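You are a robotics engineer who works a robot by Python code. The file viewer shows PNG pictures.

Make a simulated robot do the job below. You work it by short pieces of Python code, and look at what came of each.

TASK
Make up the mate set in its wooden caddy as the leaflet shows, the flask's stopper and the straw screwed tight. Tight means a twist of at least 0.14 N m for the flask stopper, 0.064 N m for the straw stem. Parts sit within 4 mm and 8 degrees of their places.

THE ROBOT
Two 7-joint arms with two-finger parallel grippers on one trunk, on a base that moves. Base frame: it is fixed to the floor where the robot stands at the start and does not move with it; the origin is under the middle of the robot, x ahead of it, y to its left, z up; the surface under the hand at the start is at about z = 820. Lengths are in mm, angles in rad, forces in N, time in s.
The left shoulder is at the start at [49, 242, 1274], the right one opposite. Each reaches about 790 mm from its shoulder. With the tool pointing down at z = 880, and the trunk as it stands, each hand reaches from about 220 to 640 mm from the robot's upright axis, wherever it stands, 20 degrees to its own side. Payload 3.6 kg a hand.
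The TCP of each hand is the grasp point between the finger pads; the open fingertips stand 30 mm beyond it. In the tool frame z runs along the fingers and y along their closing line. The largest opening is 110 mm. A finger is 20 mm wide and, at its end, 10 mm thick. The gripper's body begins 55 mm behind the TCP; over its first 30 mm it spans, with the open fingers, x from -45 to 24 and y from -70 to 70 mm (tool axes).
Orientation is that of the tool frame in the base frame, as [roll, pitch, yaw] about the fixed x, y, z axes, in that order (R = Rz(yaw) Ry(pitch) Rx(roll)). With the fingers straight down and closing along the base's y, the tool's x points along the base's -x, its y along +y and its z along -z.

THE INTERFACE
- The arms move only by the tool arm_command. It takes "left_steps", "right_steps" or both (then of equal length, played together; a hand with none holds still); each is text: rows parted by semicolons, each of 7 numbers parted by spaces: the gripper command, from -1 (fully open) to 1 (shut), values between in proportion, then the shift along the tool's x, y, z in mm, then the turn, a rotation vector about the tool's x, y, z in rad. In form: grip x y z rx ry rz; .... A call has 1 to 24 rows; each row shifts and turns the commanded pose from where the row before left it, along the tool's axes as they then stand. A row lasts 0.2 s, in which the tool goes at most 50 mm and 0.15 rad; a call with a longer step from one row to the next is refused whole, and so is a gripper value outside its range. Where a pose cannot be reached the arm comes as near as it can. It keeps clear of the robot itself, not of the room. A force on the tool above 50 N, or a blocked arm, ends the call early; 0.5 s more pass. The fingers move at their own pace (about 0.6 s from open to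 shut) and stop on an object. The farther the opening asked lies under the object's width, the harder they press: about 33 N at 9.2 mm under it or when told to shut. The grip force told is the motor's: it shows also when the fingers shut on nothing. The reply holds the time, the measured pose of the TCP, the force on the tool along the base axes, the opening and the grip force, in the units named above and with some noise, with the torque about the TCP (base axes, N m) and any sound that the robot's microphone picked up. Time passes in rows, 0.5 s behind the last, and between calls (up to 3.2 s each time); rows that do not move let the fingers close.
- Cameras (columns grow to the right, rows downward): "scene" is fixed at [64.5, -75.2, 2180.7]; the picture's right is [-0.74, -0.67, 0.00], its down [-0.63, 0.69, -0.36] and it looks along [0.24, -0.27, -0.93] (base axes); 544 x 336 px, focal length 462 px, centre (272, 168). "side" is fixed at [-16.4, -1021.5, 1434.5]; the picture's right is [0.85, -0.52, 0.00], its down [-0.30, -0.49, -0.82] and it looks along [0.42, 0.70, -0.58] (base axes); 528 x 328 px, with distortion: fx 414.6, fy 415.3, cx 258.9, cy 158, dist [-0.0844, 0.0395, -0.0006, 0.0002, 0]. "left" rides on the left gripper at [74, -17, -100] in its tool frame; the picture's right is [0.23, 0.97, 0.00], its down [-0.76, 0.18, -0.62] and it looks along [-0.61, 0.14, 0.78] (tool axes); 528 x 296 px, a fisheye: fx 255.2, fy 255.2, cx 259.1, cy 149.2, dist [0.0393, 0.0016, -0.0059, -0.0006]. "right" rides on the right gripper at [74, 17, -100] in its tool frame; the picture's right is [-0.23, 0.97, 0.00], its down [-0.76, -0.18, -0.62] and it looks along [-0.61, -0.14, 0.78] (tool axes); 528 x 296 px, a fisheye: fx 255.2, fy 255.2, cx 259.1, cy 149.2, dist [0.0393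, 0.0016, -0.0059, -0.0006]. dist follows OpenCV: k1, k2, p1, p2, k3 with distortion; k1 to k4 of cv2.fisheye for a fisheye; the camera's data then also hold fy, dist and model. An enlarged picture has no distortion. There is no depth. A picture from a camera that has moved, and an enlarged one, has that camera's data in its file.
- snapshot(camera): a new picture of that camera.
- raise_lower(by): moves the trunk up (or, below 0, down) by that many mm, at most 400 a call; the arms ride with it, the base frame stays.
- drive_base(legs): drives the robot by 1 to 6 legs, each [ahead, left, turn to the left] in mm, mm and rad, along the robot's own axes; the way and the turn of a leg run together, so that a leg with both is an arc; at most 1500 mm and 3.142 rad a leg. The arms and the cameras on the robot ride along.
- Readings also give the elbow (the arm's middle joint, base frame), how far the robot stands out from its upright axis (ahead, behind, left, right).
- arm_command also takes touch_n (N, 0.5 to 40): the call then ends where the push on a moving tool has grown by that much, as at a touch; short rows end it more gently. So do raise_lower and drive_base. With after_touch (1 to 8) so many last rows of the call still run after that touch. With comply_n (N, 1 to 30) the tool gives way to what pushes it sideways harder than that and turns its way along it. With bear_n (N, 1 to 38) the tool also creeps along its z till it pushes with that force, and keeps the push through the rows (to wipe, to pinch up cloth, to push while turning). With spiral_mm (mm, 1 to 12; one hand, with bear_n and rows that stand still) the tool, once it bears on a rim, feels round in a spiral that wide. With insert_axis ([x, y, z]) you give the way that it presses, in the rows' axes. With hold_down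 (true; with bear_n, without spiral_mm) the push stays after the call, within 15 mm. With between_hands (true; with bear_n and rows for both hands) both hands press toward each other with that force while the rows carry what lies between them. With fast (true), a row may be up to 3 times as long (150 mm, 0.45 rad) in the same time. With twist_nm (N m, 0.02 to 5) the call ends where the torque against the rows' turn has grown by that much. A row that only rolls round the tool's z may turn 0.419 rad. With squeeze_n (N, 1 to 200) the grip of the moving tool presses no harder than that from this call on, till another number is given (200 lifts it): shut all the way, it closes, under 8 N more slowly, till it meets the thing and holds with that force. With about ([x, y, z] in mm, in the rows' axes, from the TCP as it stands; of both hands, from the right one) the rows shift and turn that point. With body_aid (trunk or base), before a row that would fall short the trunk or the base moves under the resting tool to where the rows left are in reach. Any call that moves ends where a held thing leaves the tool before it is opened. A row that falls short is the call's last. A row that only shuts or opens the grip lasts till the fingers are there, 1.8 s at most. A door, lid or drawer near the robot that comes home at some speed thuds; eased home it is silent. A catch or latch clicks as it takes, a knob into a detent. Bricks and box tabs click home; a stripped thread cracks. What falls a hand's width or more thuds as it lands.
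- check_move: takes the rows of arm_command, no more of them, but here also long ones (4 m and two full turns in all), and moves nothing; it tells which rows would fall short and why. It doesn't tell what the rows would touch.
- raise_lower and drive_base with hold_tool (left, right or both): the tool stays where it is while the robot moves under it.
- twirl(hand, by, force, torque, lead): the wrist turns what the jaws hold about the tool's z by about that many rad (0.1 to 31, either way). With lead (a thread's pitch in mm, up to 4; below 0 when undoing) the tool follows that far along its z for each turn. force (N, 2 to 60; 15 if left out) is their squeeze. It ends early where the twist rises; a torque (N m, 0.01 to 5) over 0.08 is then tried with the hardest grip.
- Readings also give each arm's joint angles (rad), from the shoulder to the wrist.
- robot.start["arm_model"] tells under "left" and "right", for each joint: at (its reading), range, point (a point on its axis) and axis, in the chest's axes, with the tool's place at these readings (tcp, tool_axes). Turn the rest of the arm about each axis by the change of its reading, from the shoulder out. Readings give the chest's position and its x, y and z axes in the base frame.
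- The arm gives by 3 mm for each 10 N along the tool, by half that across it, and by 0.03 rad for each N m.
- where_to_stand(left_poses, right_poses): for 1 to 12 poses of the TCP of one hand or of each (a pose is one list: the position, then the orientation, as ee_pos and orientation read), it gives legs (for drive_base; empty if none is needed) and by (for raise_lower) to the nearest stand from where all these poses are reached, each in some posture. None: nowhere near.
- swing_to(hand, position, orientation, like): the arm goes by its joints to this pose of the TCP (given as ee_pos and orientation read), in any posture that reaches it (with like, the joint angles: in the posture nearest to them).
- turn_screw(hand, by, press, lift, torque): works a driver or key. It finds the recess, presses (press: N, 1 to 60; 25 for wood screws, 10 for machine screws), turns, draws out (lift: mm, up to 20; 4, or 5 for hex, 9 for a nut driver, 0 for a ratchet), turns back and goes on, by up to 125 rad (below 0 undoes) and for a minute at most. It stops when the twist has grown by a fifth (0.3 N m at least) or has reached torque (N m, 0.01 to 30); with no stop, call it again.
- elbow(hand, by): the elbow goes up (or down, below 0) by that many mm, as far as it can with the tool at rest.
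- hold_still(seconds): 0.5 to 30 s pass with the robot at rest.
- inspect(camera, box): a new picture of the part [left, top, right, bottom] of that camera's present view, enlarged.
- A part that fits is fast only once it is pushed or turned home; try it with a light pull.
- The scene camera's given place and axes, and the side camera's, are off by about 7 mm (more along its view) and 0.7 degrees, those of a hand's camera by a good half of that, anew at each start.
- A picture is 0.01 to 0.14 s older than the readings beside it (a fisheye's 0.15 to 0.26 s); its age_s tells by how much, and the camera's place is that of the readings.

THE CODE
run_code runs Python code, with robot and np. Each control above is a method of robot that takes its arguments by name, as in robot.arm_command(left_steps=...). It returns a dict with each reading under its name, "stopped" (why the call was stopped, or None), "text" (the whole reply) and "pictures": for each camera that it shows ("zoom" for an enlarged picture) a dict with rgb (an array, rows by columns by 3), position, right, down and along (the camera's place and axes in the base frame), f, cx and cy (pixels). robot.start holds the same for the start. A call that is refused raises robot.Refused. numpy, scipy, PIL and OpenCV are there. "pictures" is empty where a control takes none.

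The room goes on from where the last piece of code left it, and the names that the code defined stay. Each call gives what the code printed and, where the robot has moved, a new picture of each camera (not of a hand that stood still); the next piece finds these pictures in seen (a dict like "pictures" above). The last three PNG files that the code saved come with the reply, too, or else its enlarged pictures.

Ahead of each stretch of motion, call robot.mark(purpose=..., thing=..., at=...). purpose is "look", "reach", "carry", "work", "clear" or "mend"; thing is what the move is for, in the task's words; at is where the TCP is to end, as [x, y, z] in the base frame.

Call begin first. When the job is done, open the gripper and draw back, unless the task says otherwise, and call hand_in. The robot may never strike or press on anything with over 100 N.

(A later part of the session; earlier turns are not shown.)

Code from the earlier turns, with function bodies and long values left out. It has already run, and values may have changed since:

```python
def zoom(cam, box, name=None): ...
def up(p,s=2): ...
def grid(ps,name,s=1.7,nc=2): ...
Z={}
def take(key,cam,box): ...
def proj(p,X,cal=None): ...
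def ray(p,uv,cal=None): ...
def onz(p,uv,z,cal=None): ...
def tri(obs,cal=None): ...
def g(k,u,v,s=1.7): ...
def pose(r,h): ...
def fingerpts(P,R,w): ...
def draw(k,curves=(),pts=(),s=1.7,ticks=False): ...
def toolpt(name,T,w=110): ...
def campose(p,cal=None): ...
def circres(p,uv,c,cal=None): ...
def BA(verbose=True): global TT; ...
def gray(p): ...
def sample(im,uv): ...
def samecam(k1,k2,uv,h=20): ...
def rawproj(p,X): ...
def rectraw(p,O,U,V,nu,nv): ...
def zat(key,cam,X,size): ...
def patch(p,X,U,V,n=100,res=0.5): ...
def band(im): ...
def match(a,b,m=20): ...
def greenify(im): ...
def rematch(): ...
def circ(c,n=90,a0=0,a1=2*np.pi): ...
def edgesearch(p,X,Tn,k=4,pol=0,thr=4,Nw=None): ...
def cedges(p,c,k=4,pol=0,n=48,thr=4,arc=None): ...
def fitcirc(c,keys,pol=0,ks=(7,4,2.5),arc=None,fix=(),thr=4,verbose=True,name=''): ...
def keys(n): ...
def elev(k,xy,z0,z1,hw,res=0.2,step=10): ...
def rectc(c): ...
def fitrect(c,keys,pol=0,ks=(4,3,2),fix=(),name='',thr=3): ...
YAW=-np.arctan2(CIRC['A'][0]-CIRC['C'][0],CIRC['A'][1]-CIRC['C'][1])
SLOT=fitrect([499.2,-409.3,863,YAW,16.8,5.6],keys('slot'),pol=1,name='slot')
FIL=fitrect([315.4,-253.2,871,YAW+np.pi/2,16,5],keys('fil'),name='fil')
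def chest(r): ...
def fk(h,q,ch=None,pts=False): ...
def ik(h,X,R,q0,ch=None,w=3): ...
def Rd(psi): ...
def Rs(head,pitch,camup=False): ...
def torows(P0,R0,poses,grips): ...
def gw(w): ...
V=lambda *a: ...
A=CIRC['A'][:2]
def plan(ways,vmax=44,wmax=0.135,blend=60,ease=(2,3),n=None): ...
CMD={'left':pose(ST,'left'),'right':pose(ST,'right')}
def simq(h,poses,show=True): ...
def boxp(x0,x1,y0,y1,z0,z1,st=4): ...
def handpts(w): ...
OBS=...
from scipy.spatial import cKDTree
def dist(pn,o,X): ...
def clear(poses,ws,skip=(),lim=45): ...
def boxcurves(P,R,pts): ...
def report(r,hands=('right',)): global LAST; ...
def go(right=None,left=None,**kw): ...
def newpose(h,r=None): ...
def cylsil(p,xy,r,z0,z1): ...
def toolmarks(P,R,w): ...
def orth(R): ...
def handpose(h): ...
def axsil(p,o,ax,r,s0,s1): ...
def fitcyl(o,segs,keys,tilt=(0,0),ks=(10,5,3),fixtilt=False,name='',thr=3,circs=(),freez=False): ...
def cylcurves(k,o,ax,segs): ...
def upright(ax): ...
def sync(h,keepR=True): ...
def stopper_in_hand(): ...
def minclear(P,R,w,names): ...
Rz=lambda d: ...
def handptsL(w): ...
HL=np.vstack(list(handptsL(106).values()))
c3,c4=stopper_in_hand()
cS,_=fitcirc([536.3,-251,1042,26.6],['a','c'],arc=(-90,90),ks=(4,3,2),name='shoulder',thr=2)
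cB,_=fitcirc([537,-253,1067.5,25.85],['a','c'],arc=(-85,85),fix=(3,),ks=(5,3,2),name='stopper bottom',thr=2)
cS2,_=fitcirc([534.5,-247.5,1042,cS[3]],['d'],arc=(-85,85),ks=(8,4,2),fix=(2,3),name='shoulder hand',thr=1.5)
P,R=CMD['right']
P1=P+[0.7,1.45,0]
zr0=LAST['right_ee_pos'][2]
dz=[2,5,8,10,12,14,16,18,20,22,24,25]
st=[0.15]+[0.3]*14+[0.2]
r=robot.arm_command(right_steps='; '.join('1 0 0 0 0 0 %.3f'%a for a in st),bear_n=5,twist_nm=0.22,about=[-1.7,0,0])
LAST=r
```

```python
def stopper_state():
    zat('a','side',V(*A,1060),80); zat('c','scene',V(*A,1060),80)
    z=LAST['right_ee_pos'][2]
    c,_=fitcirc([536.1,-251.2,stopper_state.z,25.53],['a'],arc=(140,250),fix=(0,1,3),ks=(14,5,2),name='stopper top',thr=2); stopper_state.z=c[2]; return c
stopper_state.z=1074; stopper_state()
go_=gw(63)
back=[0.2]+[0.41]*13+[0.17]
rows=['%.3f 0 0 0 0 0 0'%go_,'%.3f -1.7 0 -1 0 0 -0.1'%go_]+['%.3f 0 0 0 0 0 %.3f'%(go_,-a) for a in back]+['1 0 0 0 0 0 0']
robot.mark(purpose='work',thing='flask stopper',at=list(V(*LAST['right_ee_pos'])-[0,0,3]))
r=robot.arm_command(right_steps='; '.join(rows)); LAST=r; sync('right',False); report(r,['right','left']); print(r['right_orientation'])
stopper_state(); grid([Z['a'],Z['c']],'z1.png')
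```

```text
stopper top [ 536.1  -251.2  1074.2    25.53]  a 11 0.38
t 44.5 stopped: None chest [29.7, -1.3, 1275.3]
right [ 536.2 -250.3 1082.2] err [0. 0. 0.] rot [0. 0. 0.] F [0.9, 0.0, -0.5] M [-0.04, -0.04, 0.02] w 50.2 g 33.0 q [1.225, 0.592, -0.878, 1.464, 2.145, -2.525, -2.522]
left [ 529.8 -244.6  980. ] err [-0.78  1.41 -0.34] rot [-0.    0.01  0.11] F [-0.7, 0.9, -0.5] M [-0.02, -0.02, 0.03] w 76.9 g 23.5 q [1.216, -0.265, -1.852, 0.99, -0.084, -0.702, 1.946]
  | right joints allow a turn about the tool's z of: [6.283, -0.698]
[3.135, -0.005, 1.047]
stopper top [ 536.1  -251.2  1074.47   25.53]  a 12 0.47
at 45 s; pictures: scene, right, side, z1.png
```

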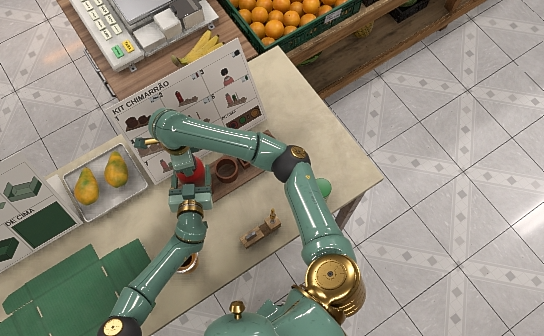

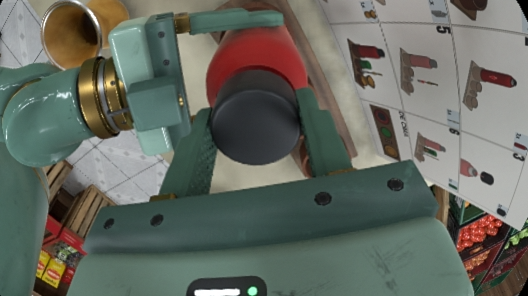

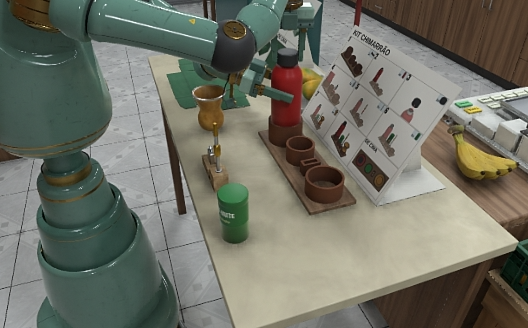

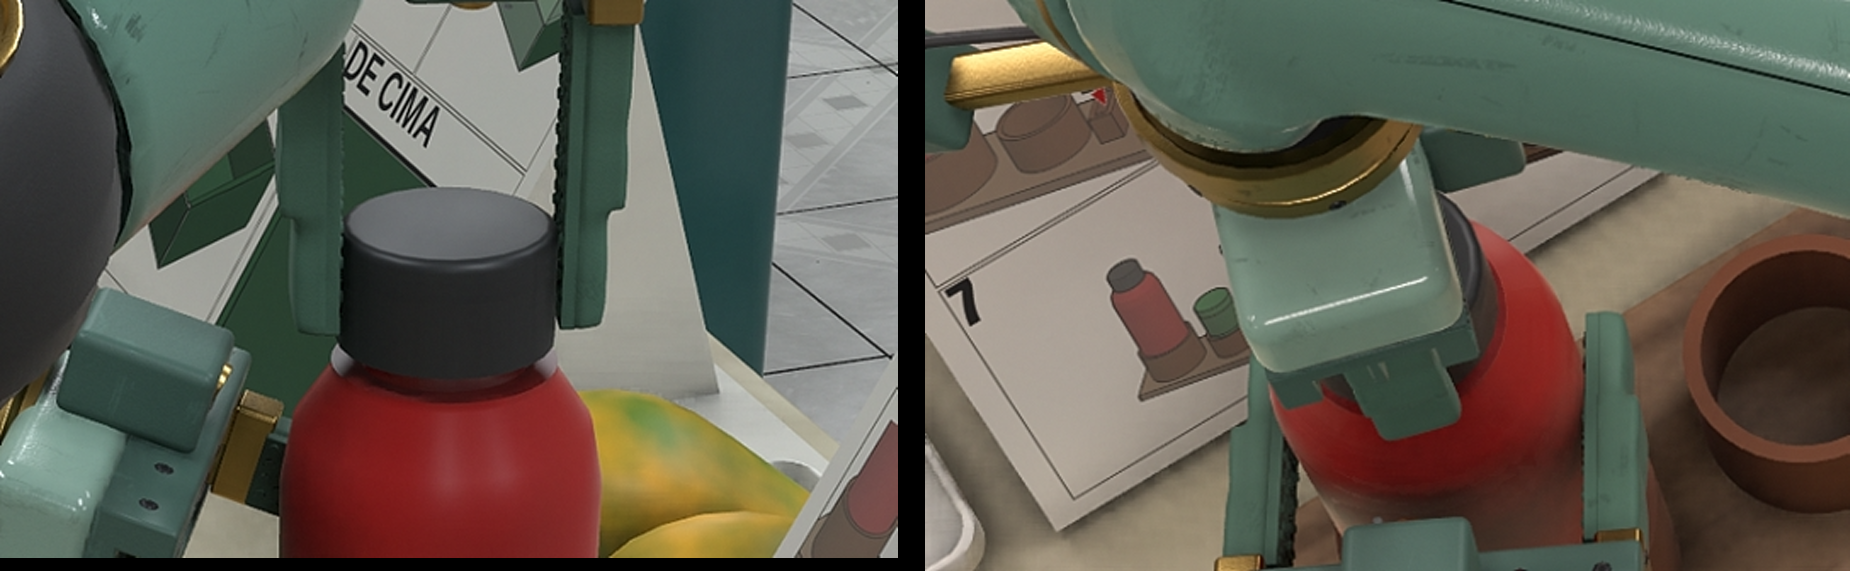

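```python
robot.mark(purpose='work',thing='flask stopper',at=list(V(*LAST['right_ee_pos'])-[0,0,3]))
st=[0.12]+[0.25]*22+[0.2]
r=robot.arm_command(right_steps='; '.join('1 0 0 0 0 0 %.3f'%a for a in st),bear_n=3,twist_nm=0.22,squeeze_n=10)
LAST=r; sync('right',False); report(r,['right','left']); print(r['right_orientation'])
stopper_state(); grid([Z['a'],Z['c']],'z1.png')
```

```text
t 49.7 stopped: None chest [29.3, -1.1, 1275.3]
right [ 535.8 -249.3 1078.4] err [0. 0. 0.] rot [0. 0. 0.] F [1.2, -2.8, 2.9] M [-0.08, -0.03, 0.0] w 51.0 g 11.4 q [1.874, 0.679, -1.937, 1.463, 2.257, -1.641, 2.855]
left [ 529.3 -244.2  980.1] err [-1.28  1.81 -0.24] rot [-0.08 -0.07  0.11] F [-0.5, 2.5, -0.5] M [0.0, -0.02, -0.01] w 76.9 g 23.9 q [1.216, -0.264, -1.852, 0.991, -0.087, -0.702, 1.948]
  | right joints allow a turn about the tool's z of: [0.349, -6.283]
[3.138, 0.004, 1.508]
stopper top [ 536.1  -251.2  1070.85   25.53]  a 11 0.32
at 50 s; pictures: scene, right, side, z1.png
```

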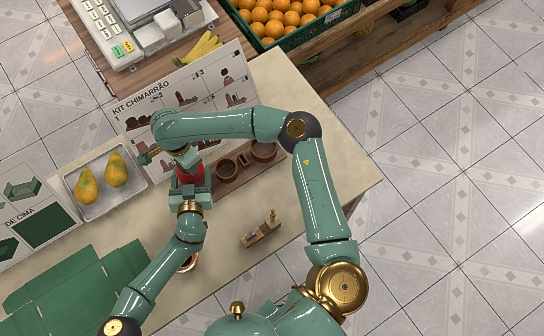

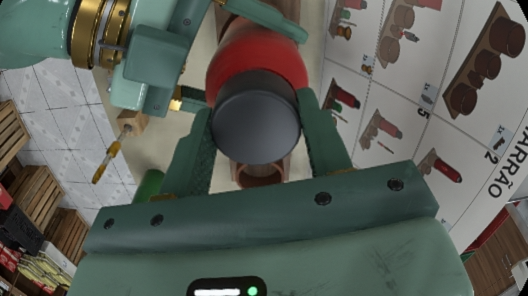

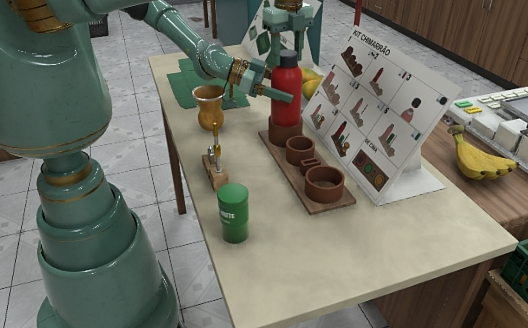

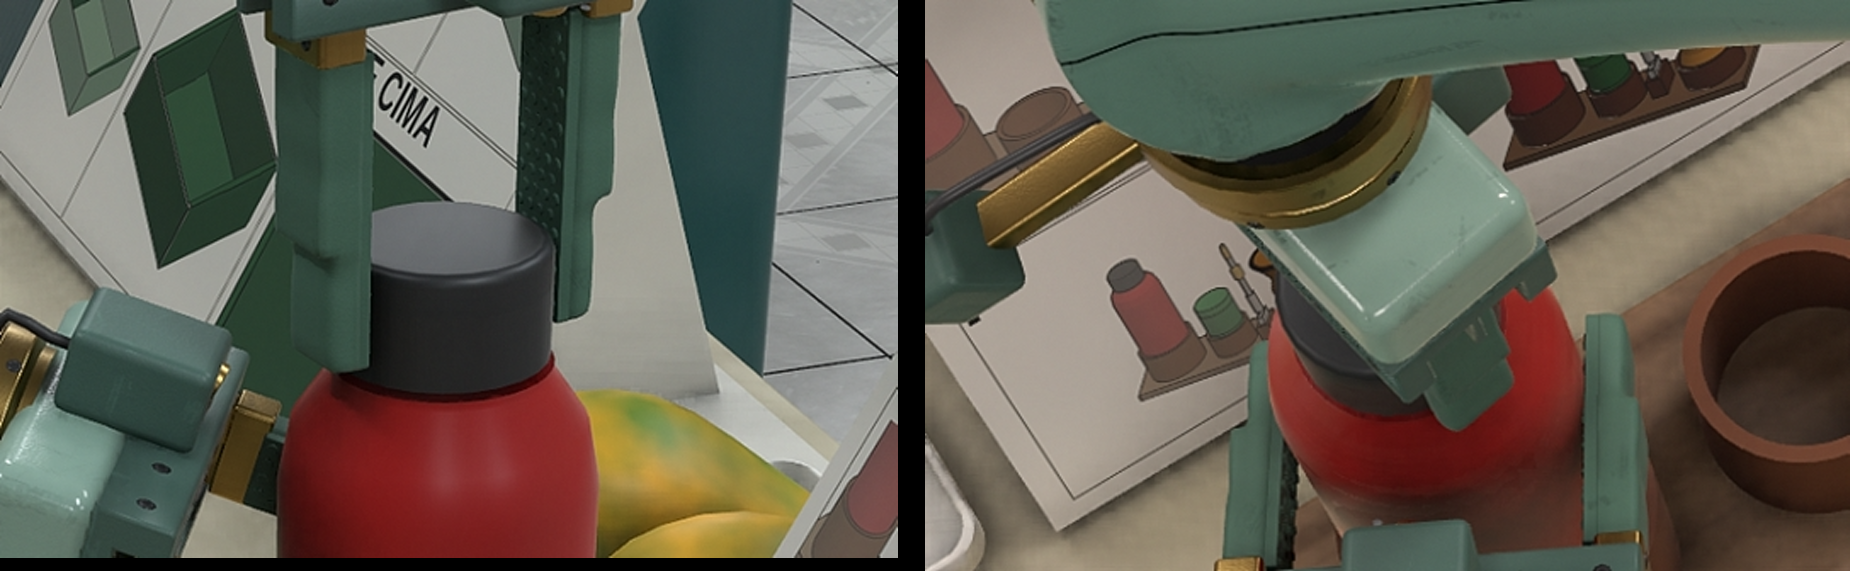

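```python
back=[0.2]+[0.41]*9+[0.25]
rows=['%.3f 0 0 0 0 0 0'%go_,'%.3f -0.7 0 -1 0 0 -0.1'%go_]+['%.3f 0 0 0 0 0 %.3f'%(go_,-a) for a in back]+['1 0 0 0 0 0 0']
robot.mark(purpose='work',thing='flask stopper',at=list(V(*LAST['right_ee_pos'])-[0,0,2]))
r=robot.arm_command(right_steps='; '.join(rows)); LAST=r; sync('right',False); report(r,['right','left']); print(r['right_orientation'])
y0=r['right_orientation'][2]
if r['stopped'] is None and 48<r['right_width']<53:
    st=[0.12]+[0.18]*23
    r=robot.arm_command(right_steps='; '.join('1 0 0 0 0 0 %.3f'%a for a in st),bear_n=3,twist_nm=0.24)
    LAST=r; sync('right',False); report(r,['right','left']); print('turned',(y0-r['right_orientation'][2])%(2*np.pi))
stopper_state(); grid([Z['a'],Z['c']],'z1.png')
```

```text
t 54.1 stopped: None chest [29.3, -1.1, 1275.3]
right [ 535.7 -249.8 1078.7] err [0. 0. 0.] rot [0. 0. 0.] F [-2.1, 0.1, 1.0] M [-0.03, 0.08, -0.01] w 51.0 g 9.2 q [1.408, 0.681, -1.203, 1.463, 2.124, -2.194, -1.108]
left [ 529.8 -244.8  980.4] err [-0.78  1.21  0.06] rot [0.21 0.2  0.23] F [0.4, 0.4, -0.2] M [0.09, 0.09, 0.0] w 76.9 g 23.7 q [1.22, -0.269, -1.855, 0.986, -0.075, -0.698, 1.941]
  | right joints allow a turn about the tool's z of: [4.712, -2.269]
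[3.14, -0.005, -0.532]
t 57.4 stopped: stopped in row 14 (right hand): the torque grew by the amount asked; the commanded pose is now the measured one chest [29.8, -1.4, 1275.3]
right [ 535.8 -251.  1075.7] err [0. 0. 0.] rot [0. 0. 0.] F [1.3, 0.1, 0.1] M [0.03, 0.0, -0.22] w 51.0 g 9.1 q [1.644, 0.717, -1.578, 1.47, 2.161, -1.888, 0.955]
left [ 529.3 -244.5  980.4] err [-1.28  1.51  0.06] rot [ 0.1  -0.08 -0.02] F [0.3, -1.3, 0.2] M [0.06, -0.05, 0.22] w 76.9 g 24.2 q [1.218, -0.264, -1.854, 0.995, -0.086, -0.702, 1.944]
  | right joints allow a turn about the tool's z of: [2.443, -4.363]
  | stopped in row 14 (right hand): the torque grew by the amount asked; the commanded pose is now the measured one
turned 2.206
stopper top [ 536.1  -251.2  1069.45   25.53]  a 14 0.40
at 57 s; pictures: scene, right, side, z1.png
```

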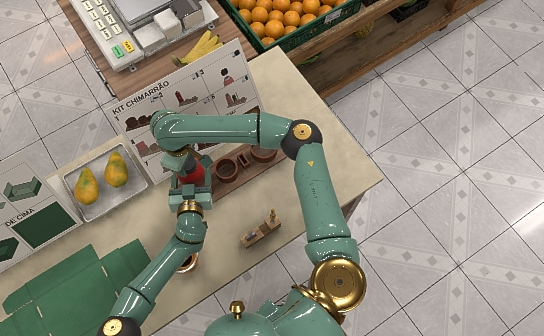

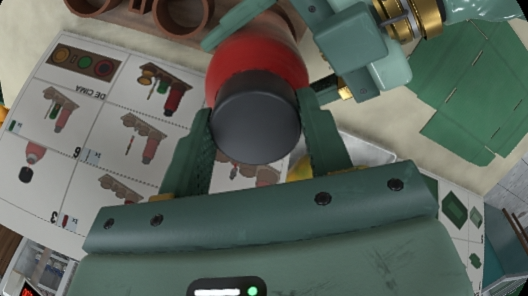

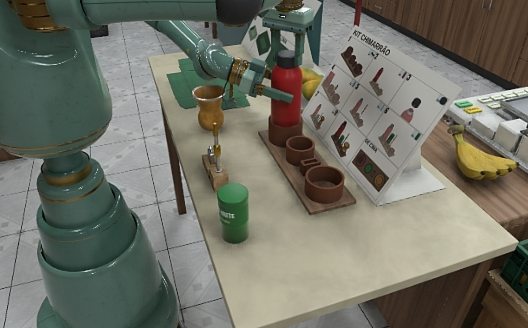

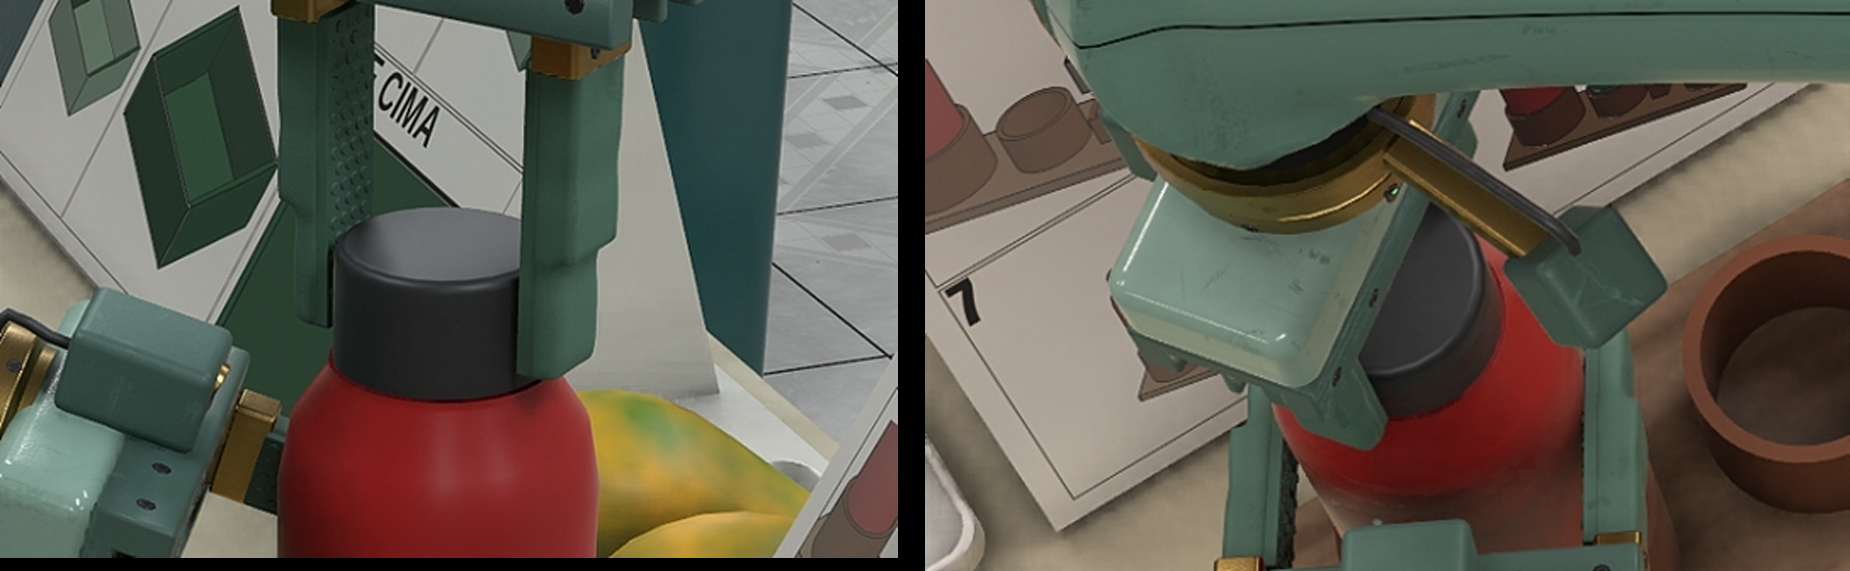

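```python
y0=LAST['right_orientation'][2]
robot.mark(purpose='work',thing='flask stopper',at=list(V(*LAST['right_ee_pos'])))
r=robot.arm_command(right_steps='; '.join(['1 0 0 0 0 0 0.012']*8+['1 0 0 0 0 0 0']*3),twist_nm=0.5)
LAST=r; sync('right',False); report(r,['right','left']); print('turned',(y0-r['right_orientation'][2]))
stopper_state()
```

```text
t 60.5 stopped: None chest [29.7, -1.3, 1275.3]
right [ 535.6 -250.7 1075.7] err [0. 0. 0.] rot [0. 0. 0.] F [-0.2, -0.6, 0.2] M [-0.03, -0.01, 0.26] w 51.0 g 9.4 q [1.653, 0.716, -1.593, 1.468, 2.166, -1.881, 1.028]
left [ 529.7 -243.8  980.8] err [-0.88  2.21  0.46] rot [ 0.01 -0.   -0.8 ] F [-0.5, 2.1, 0.8] M [0.01, 0.03, -0.21] w 76.9 g 24.1 q [1.222, -0.258, -1.857, 0.998, -0.094, -0.684, 1.946]
  | right joints allow a turn about the tool's z of: [2.443, -4.538]
turned 0.07699999999999996
stopper top [ 536.1  -251.2  1069.23   25.53]  a 12 0.32
at 61 s; pictures: scene, right, side, 251_zoom.png, 252_zoom.png
```

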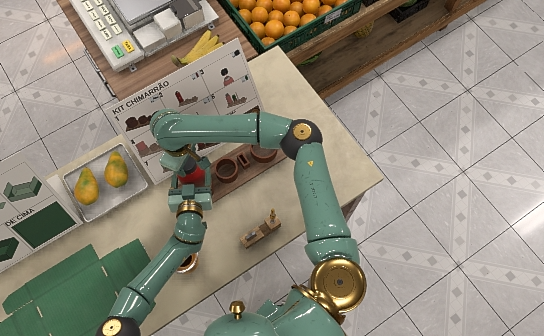

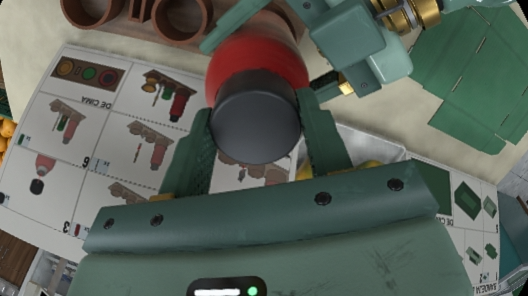

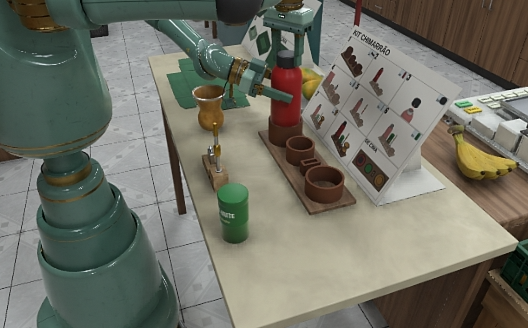

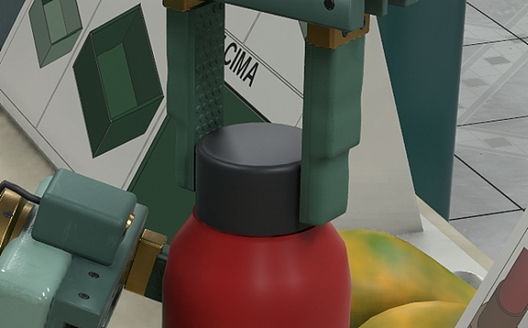

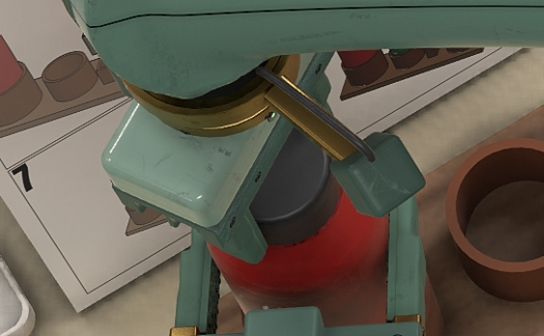

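```python
OBS['flask']=('flaskc',V(536,-251.5,832))
sync('left',False)
PL,RLc=CMD['left']; hd=RLc[:,2]*[1,1,0]; hd/=np.linalg.norm(hd)
LP=V(385,110,1120); LR=Rs(-45,65)
waysL=[(PL,RLc,106),(PL-50*hd+[0,0,80],RLc,110),(LP,LR,110)]
psL,wsL=plan(waysL,blend=45,ease=(2,3))
pp,_=plan(waysL,blend=45,n=60)
print(len(psL),min(dist(*OBS['gourd'],P+HL@R.T).min() for P,R in pp),min(dist(*OBS['flask'],P+HL@R.T).min() for P,R in pp))
simq('left',psL[1::2]); print(robot.check_move(left_steps=torows(PL,RLc,psL,[-1]*24))['text'])
P,R=CMD['right']; Pu=P+[0,0,45]
psR,wsR=plan([(P,R,66),(Pu,R,66)],ease=(1,1))
for i in range(0,8):
    a=psL[i]; b=psR[min(i,len(psR)-1)]
    print(i,round(cKDTree(a[0]+HL@a[1].T).query(b[0]+np.vstack(list(handpts(66).values()))@b[1].T)[0].min()),end='; ')
RFi=Rd(166.9); GFi=V(315.5,-253.4,893)
waysF=[(Pu,R,66),(V(315.5,-253.4,1085),RFi,52),(GFi,RFi,52)]
ps2,ws2=plan(waysF,blend=80,ease=(1.5,5)); print(len(ps2)); clear(*plan(waysF,blend=80,n=50)); simq('right',ps2[1::2])
print(robot.check_move(right_steps=torows(P,R,psR+ps2,[0]*24))['text'])
```

```text
12 17.57198772805467 12.632373150464467
[ 508. -223. 1029.] [ 1.33 -0.12 -1.82  1.33  0.11 -0.88  1.89] 0.0 [ 337.  175. 1169.]
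[ 477. -163. 1069.] [ 1.5   0.07 -1.83  1.73  0.44 -1.06  1.83] 0.0 [ 358.  235. 1219.]
[ 450.  -82. 1085.] [ 1.7   0.28 -1.88  2.02  0.79 -1.09  1.75] 0.0 [ 357.  300. 1281.]
[ 422.   -0. 1100.] [ 1.91  0.48 -1.95  2.21  1.14 -1.04  1.56] 0.0 [ 332.  361. 1336.]
[ 396.   77. 1114.] [ 2.06  0.69 -1.99  2.31  1.54 -1.06  1.26] 0.0 [ 291.  418. 1365.]
[ 385.  110. 1120.] [ 2.12  0.77 -2.01  2.34  1.71 -1.12  1.13] 0.0 [ 271.  439. 1372.]
every row is in reach
0 32; 1 48; 2 46; 3 55; 4 73; 5 107; 6 144; 7 185; 13
{('flask', 'fing'): (17.0, 3), ('stem', 'fing'): (15.9, 49), ('stem', 'rail'): (16.8, 43), ('fil', 'fing'): (10.1, 49), ('stem', 'body'): (21.8, 46), ('table', 'fing'): (43.0, 49)}
[ 474. -251. 1111.] [ 1.78  0.86 -1.66  1.77  2.26 -1.91  1.35] 0.0 [ 274. -460. 1300.]
[ 394. -252. 1098.] [ 1.81  1.02 -1.71  2.12  2.22 -1.85  1.7 ] 0.0 [ 235. -494. 1300.]
[ 335. -253. 1067.] [ 1.77  1.13 -1.77  2.35  2.09 -1.77  1.95] 0.0 [ 209. -512. 1287.]
[ 316. -253. 1002.] [ 1.59  1.13 -1.83  2.38  1.81 -1.64  1.99] 0.0 [ 206. -514. 1256.]
[ 316. -253.  934.] [ 1.41  1.08 -1.88  2.27  1.56 -1.5   1.95] 0.0 [ 213. -505. 1224.]
[ 316. -253.  899.] [ 1.32  1.04 -1.9   2.2   1.45 -1.42  1.92] 0.0 [ 217. -499. 1207.]
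every row is in reach
at 61 s; pictures: scene, side
```

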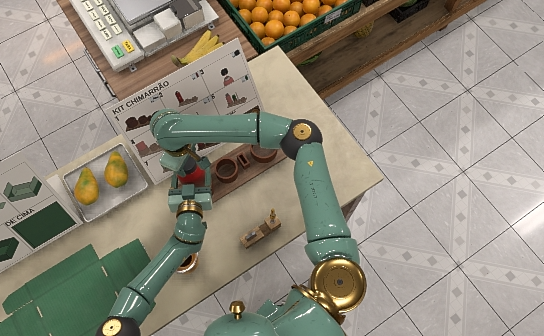

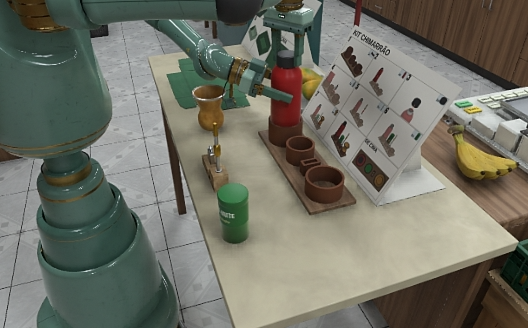

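```python
robot.mark(purpose='clear',thing='flask stopper',at=list(Pu))
r=go(right=([(P,R)]+psR,[66]+wsR),left=([(PL,RLc)]*2+psL,[106]*2+wsL))
zat('fil_side','side',[315,-253,865],60);zat('fil_scene','scene',[315,-253,865],60);zat('stem_side','side',[298,-328,925],130);zat('stem_scene','scene',[298,-328,925],60)
fitrect(FIL,['fil_side','fil_scene'],name='fil',fix=(2,4,5)); fitcirc([298,-327.8,990,3.5],['stem_scene','stem_side'],pol=0,ks=(3,2),name='stemtop')
for c in('scene','side'): zat('t'+c,c,[499.2,-409.3,862],70)
fitrect(SLOT,['tscene','tside'],pol=1,name='slot')
stopper_state(); fitcirc([536,-251.5,1069.2,25.53],['a','c'],arc=(95,265),ks=(4,2),name='stopper')
grid([Z['a'],Z['c']],'z1.png')
```

```text
t 64.0 stopped: None chest [29.4, -1.0, 1274.9]
right [ 536.2 -250.  1122.1] err [0.6 0.7 1.4] rot [ 0.09  0.09 -0.52] F [-0.3, 0.5, -0.5] M [-0.02, -0.01, 0.0] w 65.9 g 0.1 q [1.749, 0.71, -1.599, 1.456, 2.279, -1.976, 1.077]
left [ 380.8  106.7 1119.3] err [-4.2 -3.3 -0.7] rot [-0.06 -0.4   0.5 ] F [0.0, 0.0, 0.3] M [0.01, -0.02, 0.0] w 110.0 g 0.1 q [2.054, 0.782, -1.937, 2.36, 1.702, -1.187, 1.192]
  | left joints allow a turn about the tool's z of: [4.189, -1.745]
  | right joints allow a turn about the tool's z of: [2.443, -4.538]
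fil [ 315.9  -252.95  870.4     1.34   15.81    4.4 ] 76.74 rms 0.56
stemtop [ 297.98 -328.18  990.12    3.48]  stem_scene 42 0.28 stem_side 48 0.07
slot [ 499.33 -409.14  863.49   -0.23   16.81    5.75] -13.12 rms 0.01
stopper top [ 536.1  -251.2  1068.95   25.53]  a 12 0.37
stopper [ 535.95 -251.85 1069.59   24.56]  a 22 0.47 c 11 0.41
at 64 s; pictures: scene, right, left, side, z1.png
```

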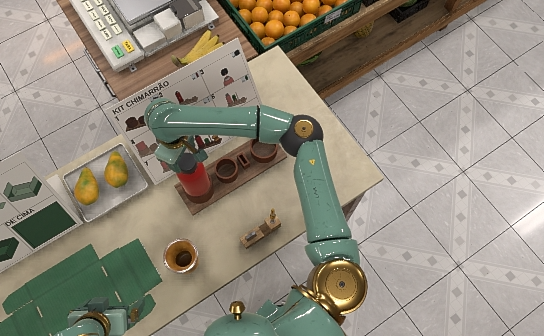

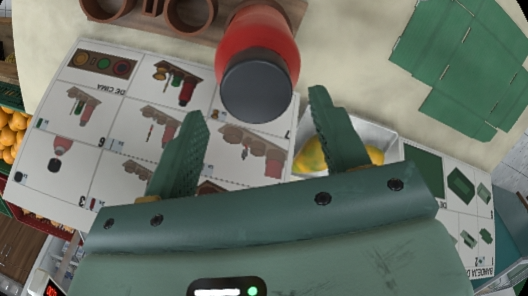

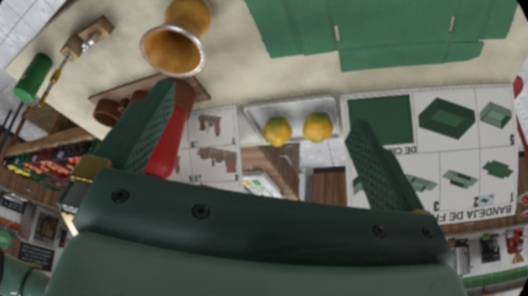

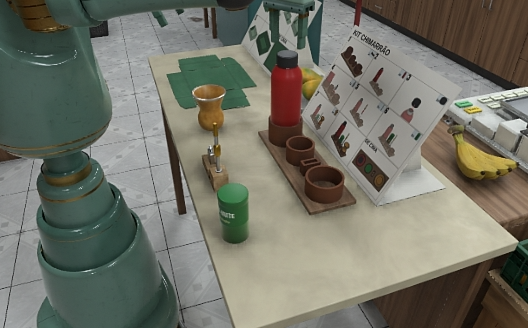

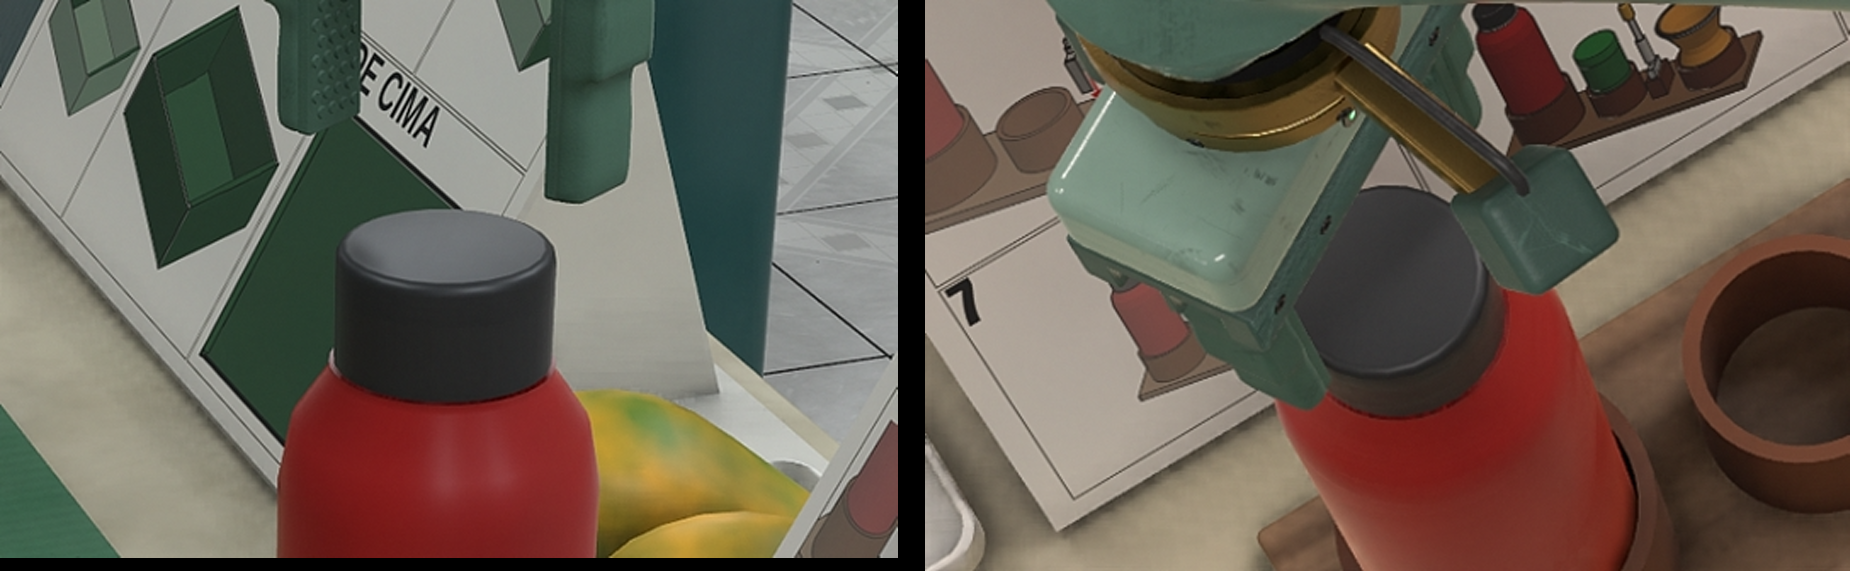

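```python
sync('right',False); P,R=CMD['right']
waysF=[(P,R,66),(V(315.5,-253.4,1085),RFi,52),(GFi,RFi,52)]
ps2,ws2=plan(waysF,blend=75,vmax=40,ease=(1.5,6)); ws2=[52 if i>1 else 66 for i in range(len(ws2))]
robot.mark(purpose='reach',thing='straw filter',at=list(GFi))
r=go(right=(ps2+ps2[-1:],ws2+ws2[-1:]))
newpose('right'); P,R=handpose('right')
zat('b','right',V(315.5,-253.4,868),70); zat('a','side',[315,-253,870],60); zat('c','scene',[315,-253,870],60)
Pm,Rm=pose(LAST,'right')
grid([draw(k,[rectc(FIL)],toolmarks(Pm,Rm,52)) for k in 'ac']+[draw('b',[rectc(FIL)],toolmarks(P,R,52))],'z1.png')
```

```text
t 67.5 stopped: None chest [29.4, -1.0, 1274.9]
right [ 315.4 -251.9  892.3] err [-0.1  1.5 -0.7] rot [-0.02 -0.23 -0.11] F [-0.1, -0.2, -0.2] M [0.01, -0.03, 0.04] w 51.0 g 0.0 q [1.306, 1.042, -1.894, 2.19, 1.435, -1.408, 1.916]
  | right joints allow a turn about the tool's z of: [1.047, -4.887]
at 68 s; pictures: scene, right, side, z1.png
```

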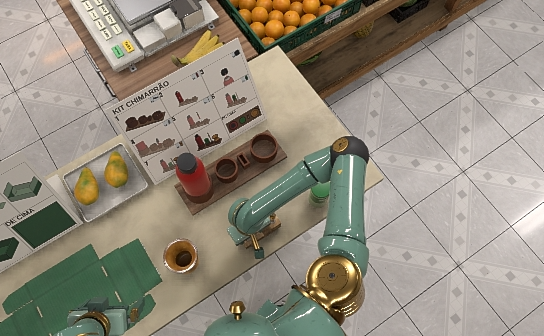

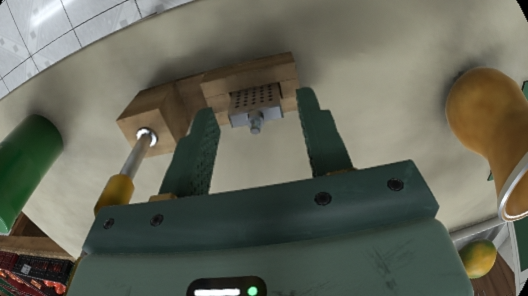

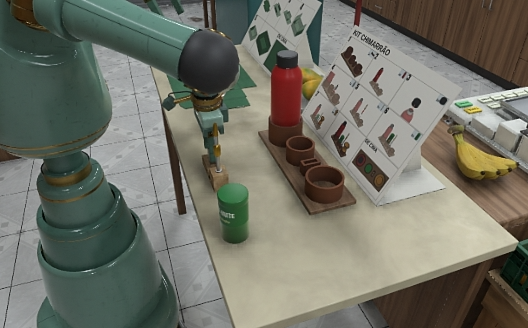

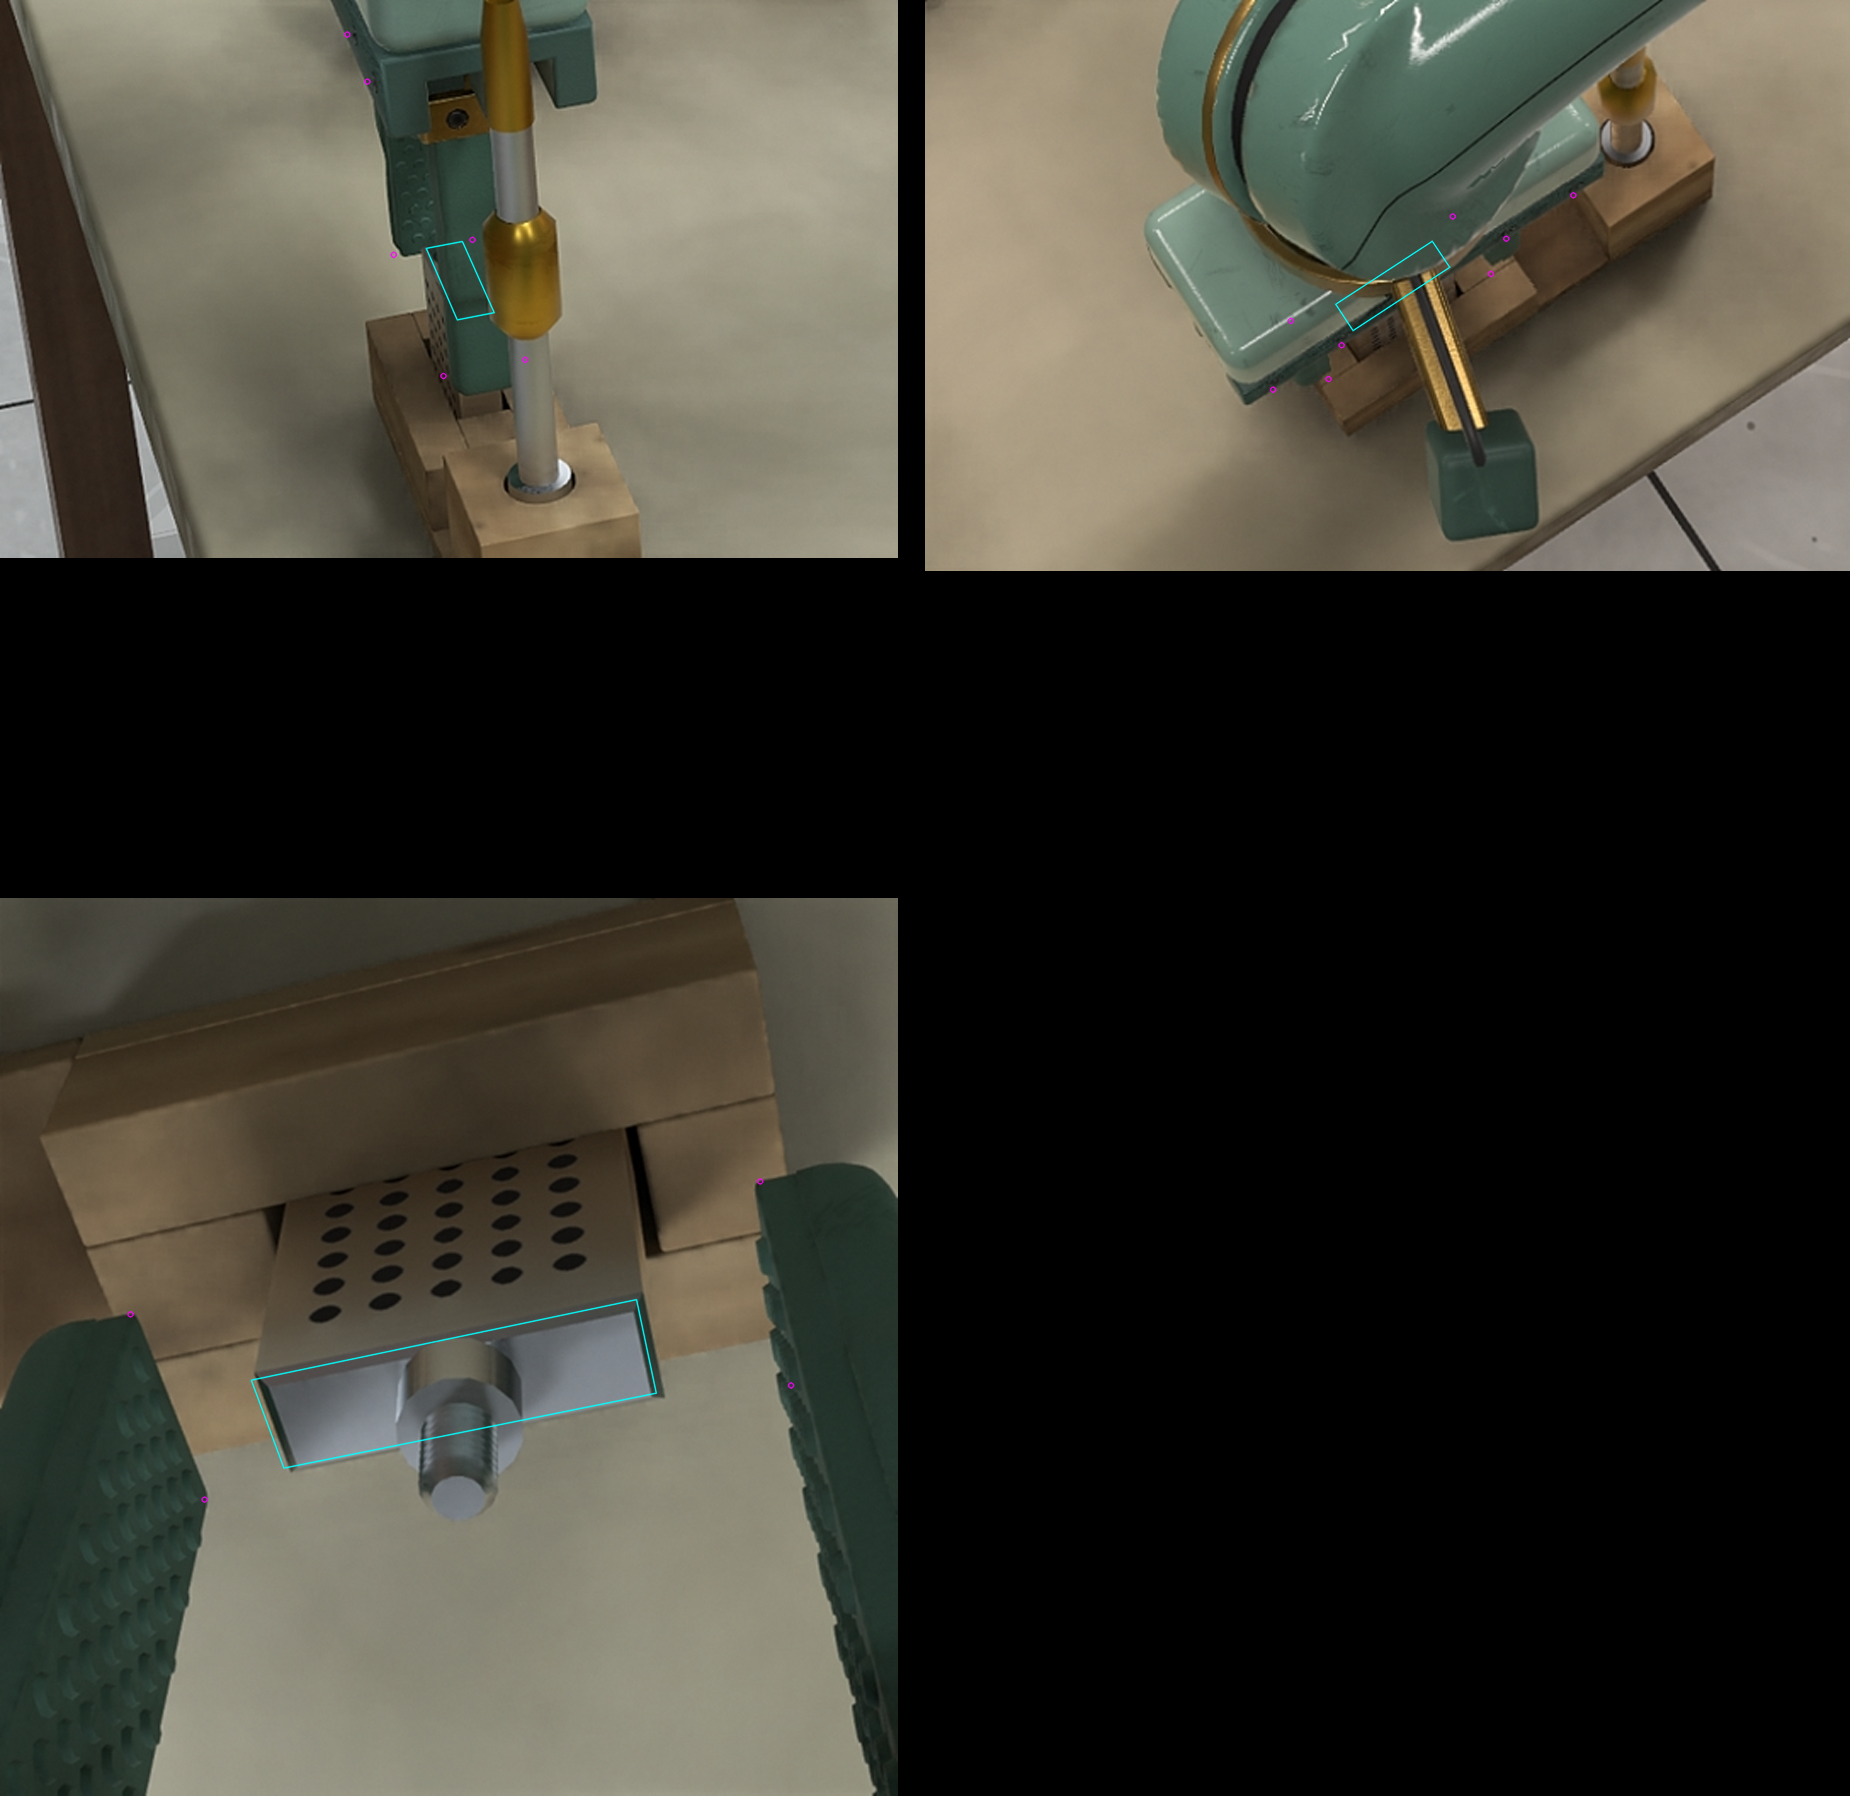

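```python
P,R=handpose('right')
cr=fitrect([315.8,-253.2,871,FIL[3],15,4],['b'],pol=-1,ks=(8,4,3),fix=(2,),name='top face')
print('in tool',R.T@(cr[:3]-P),'yaw rel',np.degrees(cr[3]-np.arctan2(R[1,1],R[0,1])))
cr2=fitrect([315.8,-253.2,871,FIL[3],15,4],['b'],pol=-1,ks=(8,4,3),fix=(4,5),name='top face')
print('in tool',R.T@(cr2[:3]-P))
cs,_=fitcirc([315.6,-253.2,886,2],['b'],ks=(10,4,3),fix=(2,),name='stud',thr=1.5); print(R.T@(cs[:3]-P))
ux=V(np.cos(YAW),np.sin(YAW),0); uy=V(-np.sin(YAW),np.cos(YAW),0)
pb=lambda u,v: V(u,v-898)/1.7
def onplane(p,uv,O,N):
    t,d=ray(p,uv); return t+d[0]*((O-t)@N)/(d[0]@N)
e=onplane(Z['b'],pb(773,1096),cr[:3]-5.8*ux,ux); print('block top',e)
e1=onz(Z['b'],pb(42,1134),e[2])[0]; print(e1,(e1-cr[:3])@ux,'plate top',onplane(Z['b'],pb(75,1059),e1,ux),'bottom',onplane(Z['b'],pb(85,1036),e1,ux))
print(P,LAST['right_ee_pos'])
```

```text
top face [ 316.18 -253.09  871.      1.34   14.95    4.  ] 77.0 rms 0.0
in tool [ 1.44  0.07 21.13] yaw rel 0.19976058898307278
top face [ 316.35 -253.18  870.68    1.34   15.      4.  ] 77.04 rms 0.02
in tool [ 1.26  0.02 21.45]
stud [ 316.11 -253.04  886.      2.  ]  b 47 0.31
[1.42 0.12 6.13]
block top [ 317.29 -222.87  841.55]
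[ 291.41 -283.2   841.55] -17.269233692636725 plate top [ 291.41 -283.19  824.35] bottom [ 291.41 -283.2   818.51]
[ 317.42 -253.49  892.14] [315.4, -251.9, 892.3]
at 68 s; pictures: none, as the robot has not moved
```

```python
P,R=CMD['right']; G2=P+R@V(1.35,0.05,2.2)
robot.mark(purpose='reach',thing='straw filter',at=list(G2))
r=go(right=([(G2,R)]*2,[42,0]),squeeze_n=25)
newpose('right'); Ph,Rh=handpose('right'); zat('b','right',Ph+Rh@V(0,0,25),70)
cr=fitrect([*(Ph+Rh@V(0,0,19)),FIL[3],15,4],['b'],pol=-1,ks=(10,4,3),fix=(2,4,5),name='top face'); print(Rh.T@(cr[:3]-Ph))
SL=V(499.33,-409.14)
R2=Rz(90)@R; H=V(*SL,863.5+7+64)
ways=[(G2,R,0),(G2+[0,0,95],R,0),(H+[0,0,45],R2,0),(H,R2,0)]
ps,ws=plan(ways,blend=45,vmax=38,ease=(3,5)); print(len(ps))
pp,_=plan(ways,blend=45,n=60); clear(pp,[32]*60,skip=['fil'])
print('filter foot vs ring B',min(dist(*OBS['rB'],p+boxp(-5,5,-16,16,19,64)@rr.T).min() for p,rr in pp))
print(robot.check_move(right_steps=torows(G2,R,ps,[1]*24))['text'])
```

```text
t 68.7 stopped: None chest [29.3, -0.9, 1274.9]
right [ 314.3 -253.7  890. ] err [ 0.1  -0.65 -0.8 ] rot [ 0.01 -0.12 -0.11] F [0.1, -0.5, -0.1] M [-0.01, -0.03, -0.02] w 31.0 g 22.6 q [1.299, 1.04, -1.894, 2.187, 1.428, -1.405, 1.916]
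  | right joints allow a turn about the tool's z of: [1.047, -4.887]
top face [ 314.84 -253.24  870.75    1.34   15.      4.  ] 77.03 rms 0.21
[ 0.39 -0.05 19.  ]
19
{('stem', 'fing'): (25.9, 0), ('stem', 'rail'): (16.9, 0), ('stem', 'body'): (21.9, 0), ('rB', 'fing'): (32.8, 59), ('rC', 'fing'): (39.4, 59)}
filter foot vs ring B 20.50853057251723
every row is in reach
at 69 s; pictures: scene, right, side, 274_zoom.png, 275_zoom.png
```

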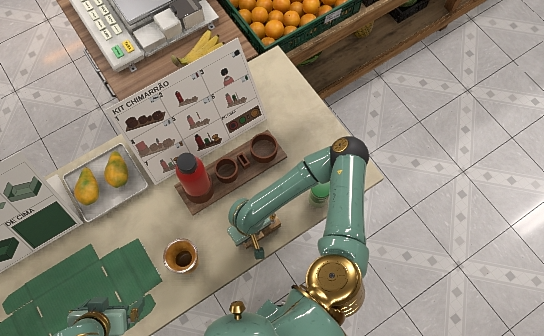

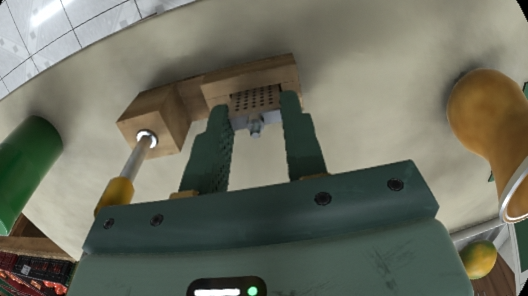

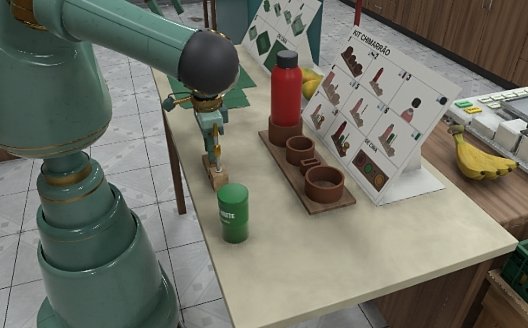

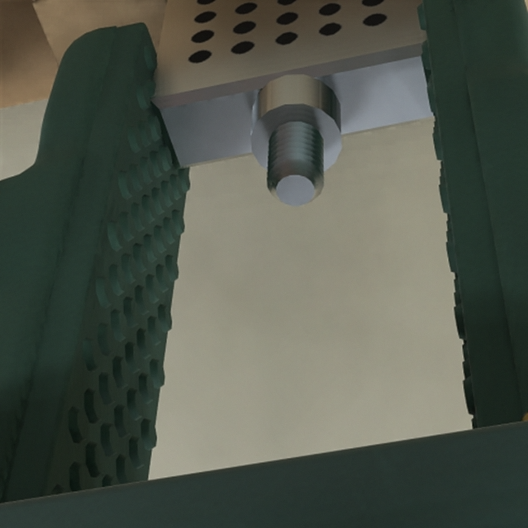

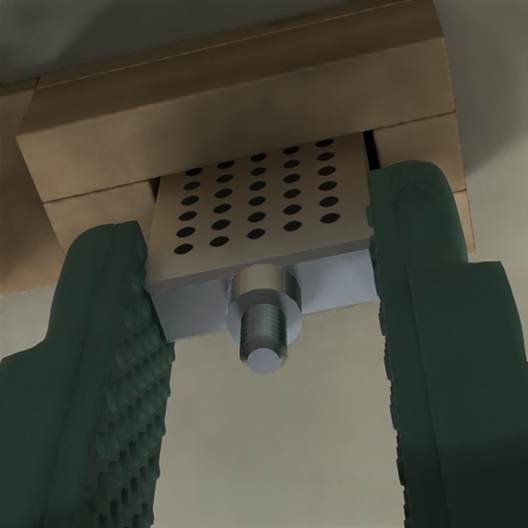

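```python
robot.mark(purpose='carry',thing='straw filter',at=[*SL,896])
r=go(right=(ps+ps[-1:],ws+ws[-1:]))
newpose('right'); Ph,Rh=handpose('right')
zat('b','right',Ph+Rh@V(0,0,50),80); zat('a','side',V(*SL,880),60); zat('c','scene',V(*SL,880),60)
Pm,Rm=pose(LAST,'right')
fb=boxp(-5,5,-16,16,19,64)
grid([draw(k,boxcurves(Pm,Rm,fb)) for k in 'ac']+[draw('b',boxcurves(Ph,Rh,fb))],'z1.png'); grid([Z[k] for k in 'acb'],'z2.png')
```

```text
t 73.0 stopped: None chest [29.1, -0.4, 1276.5]
right [ 498.5 -410.1  935.2] err [-0.83 -0.96  0.7 ] rot [-0.17 -0.23 -0.43] F [0.1, -0.1, -0.4] M [0.01, -0.02, 0.01] w 31.0 g 23.0 q [1.368, 0.993, -1.63, 1.367, 1.901, -1.482, -0.511]
  | right joints allow a turn about the tool's z of: [3.665, -2.443]
at 73 s; pictures: scene, right, side, z1.png, z2.png
```

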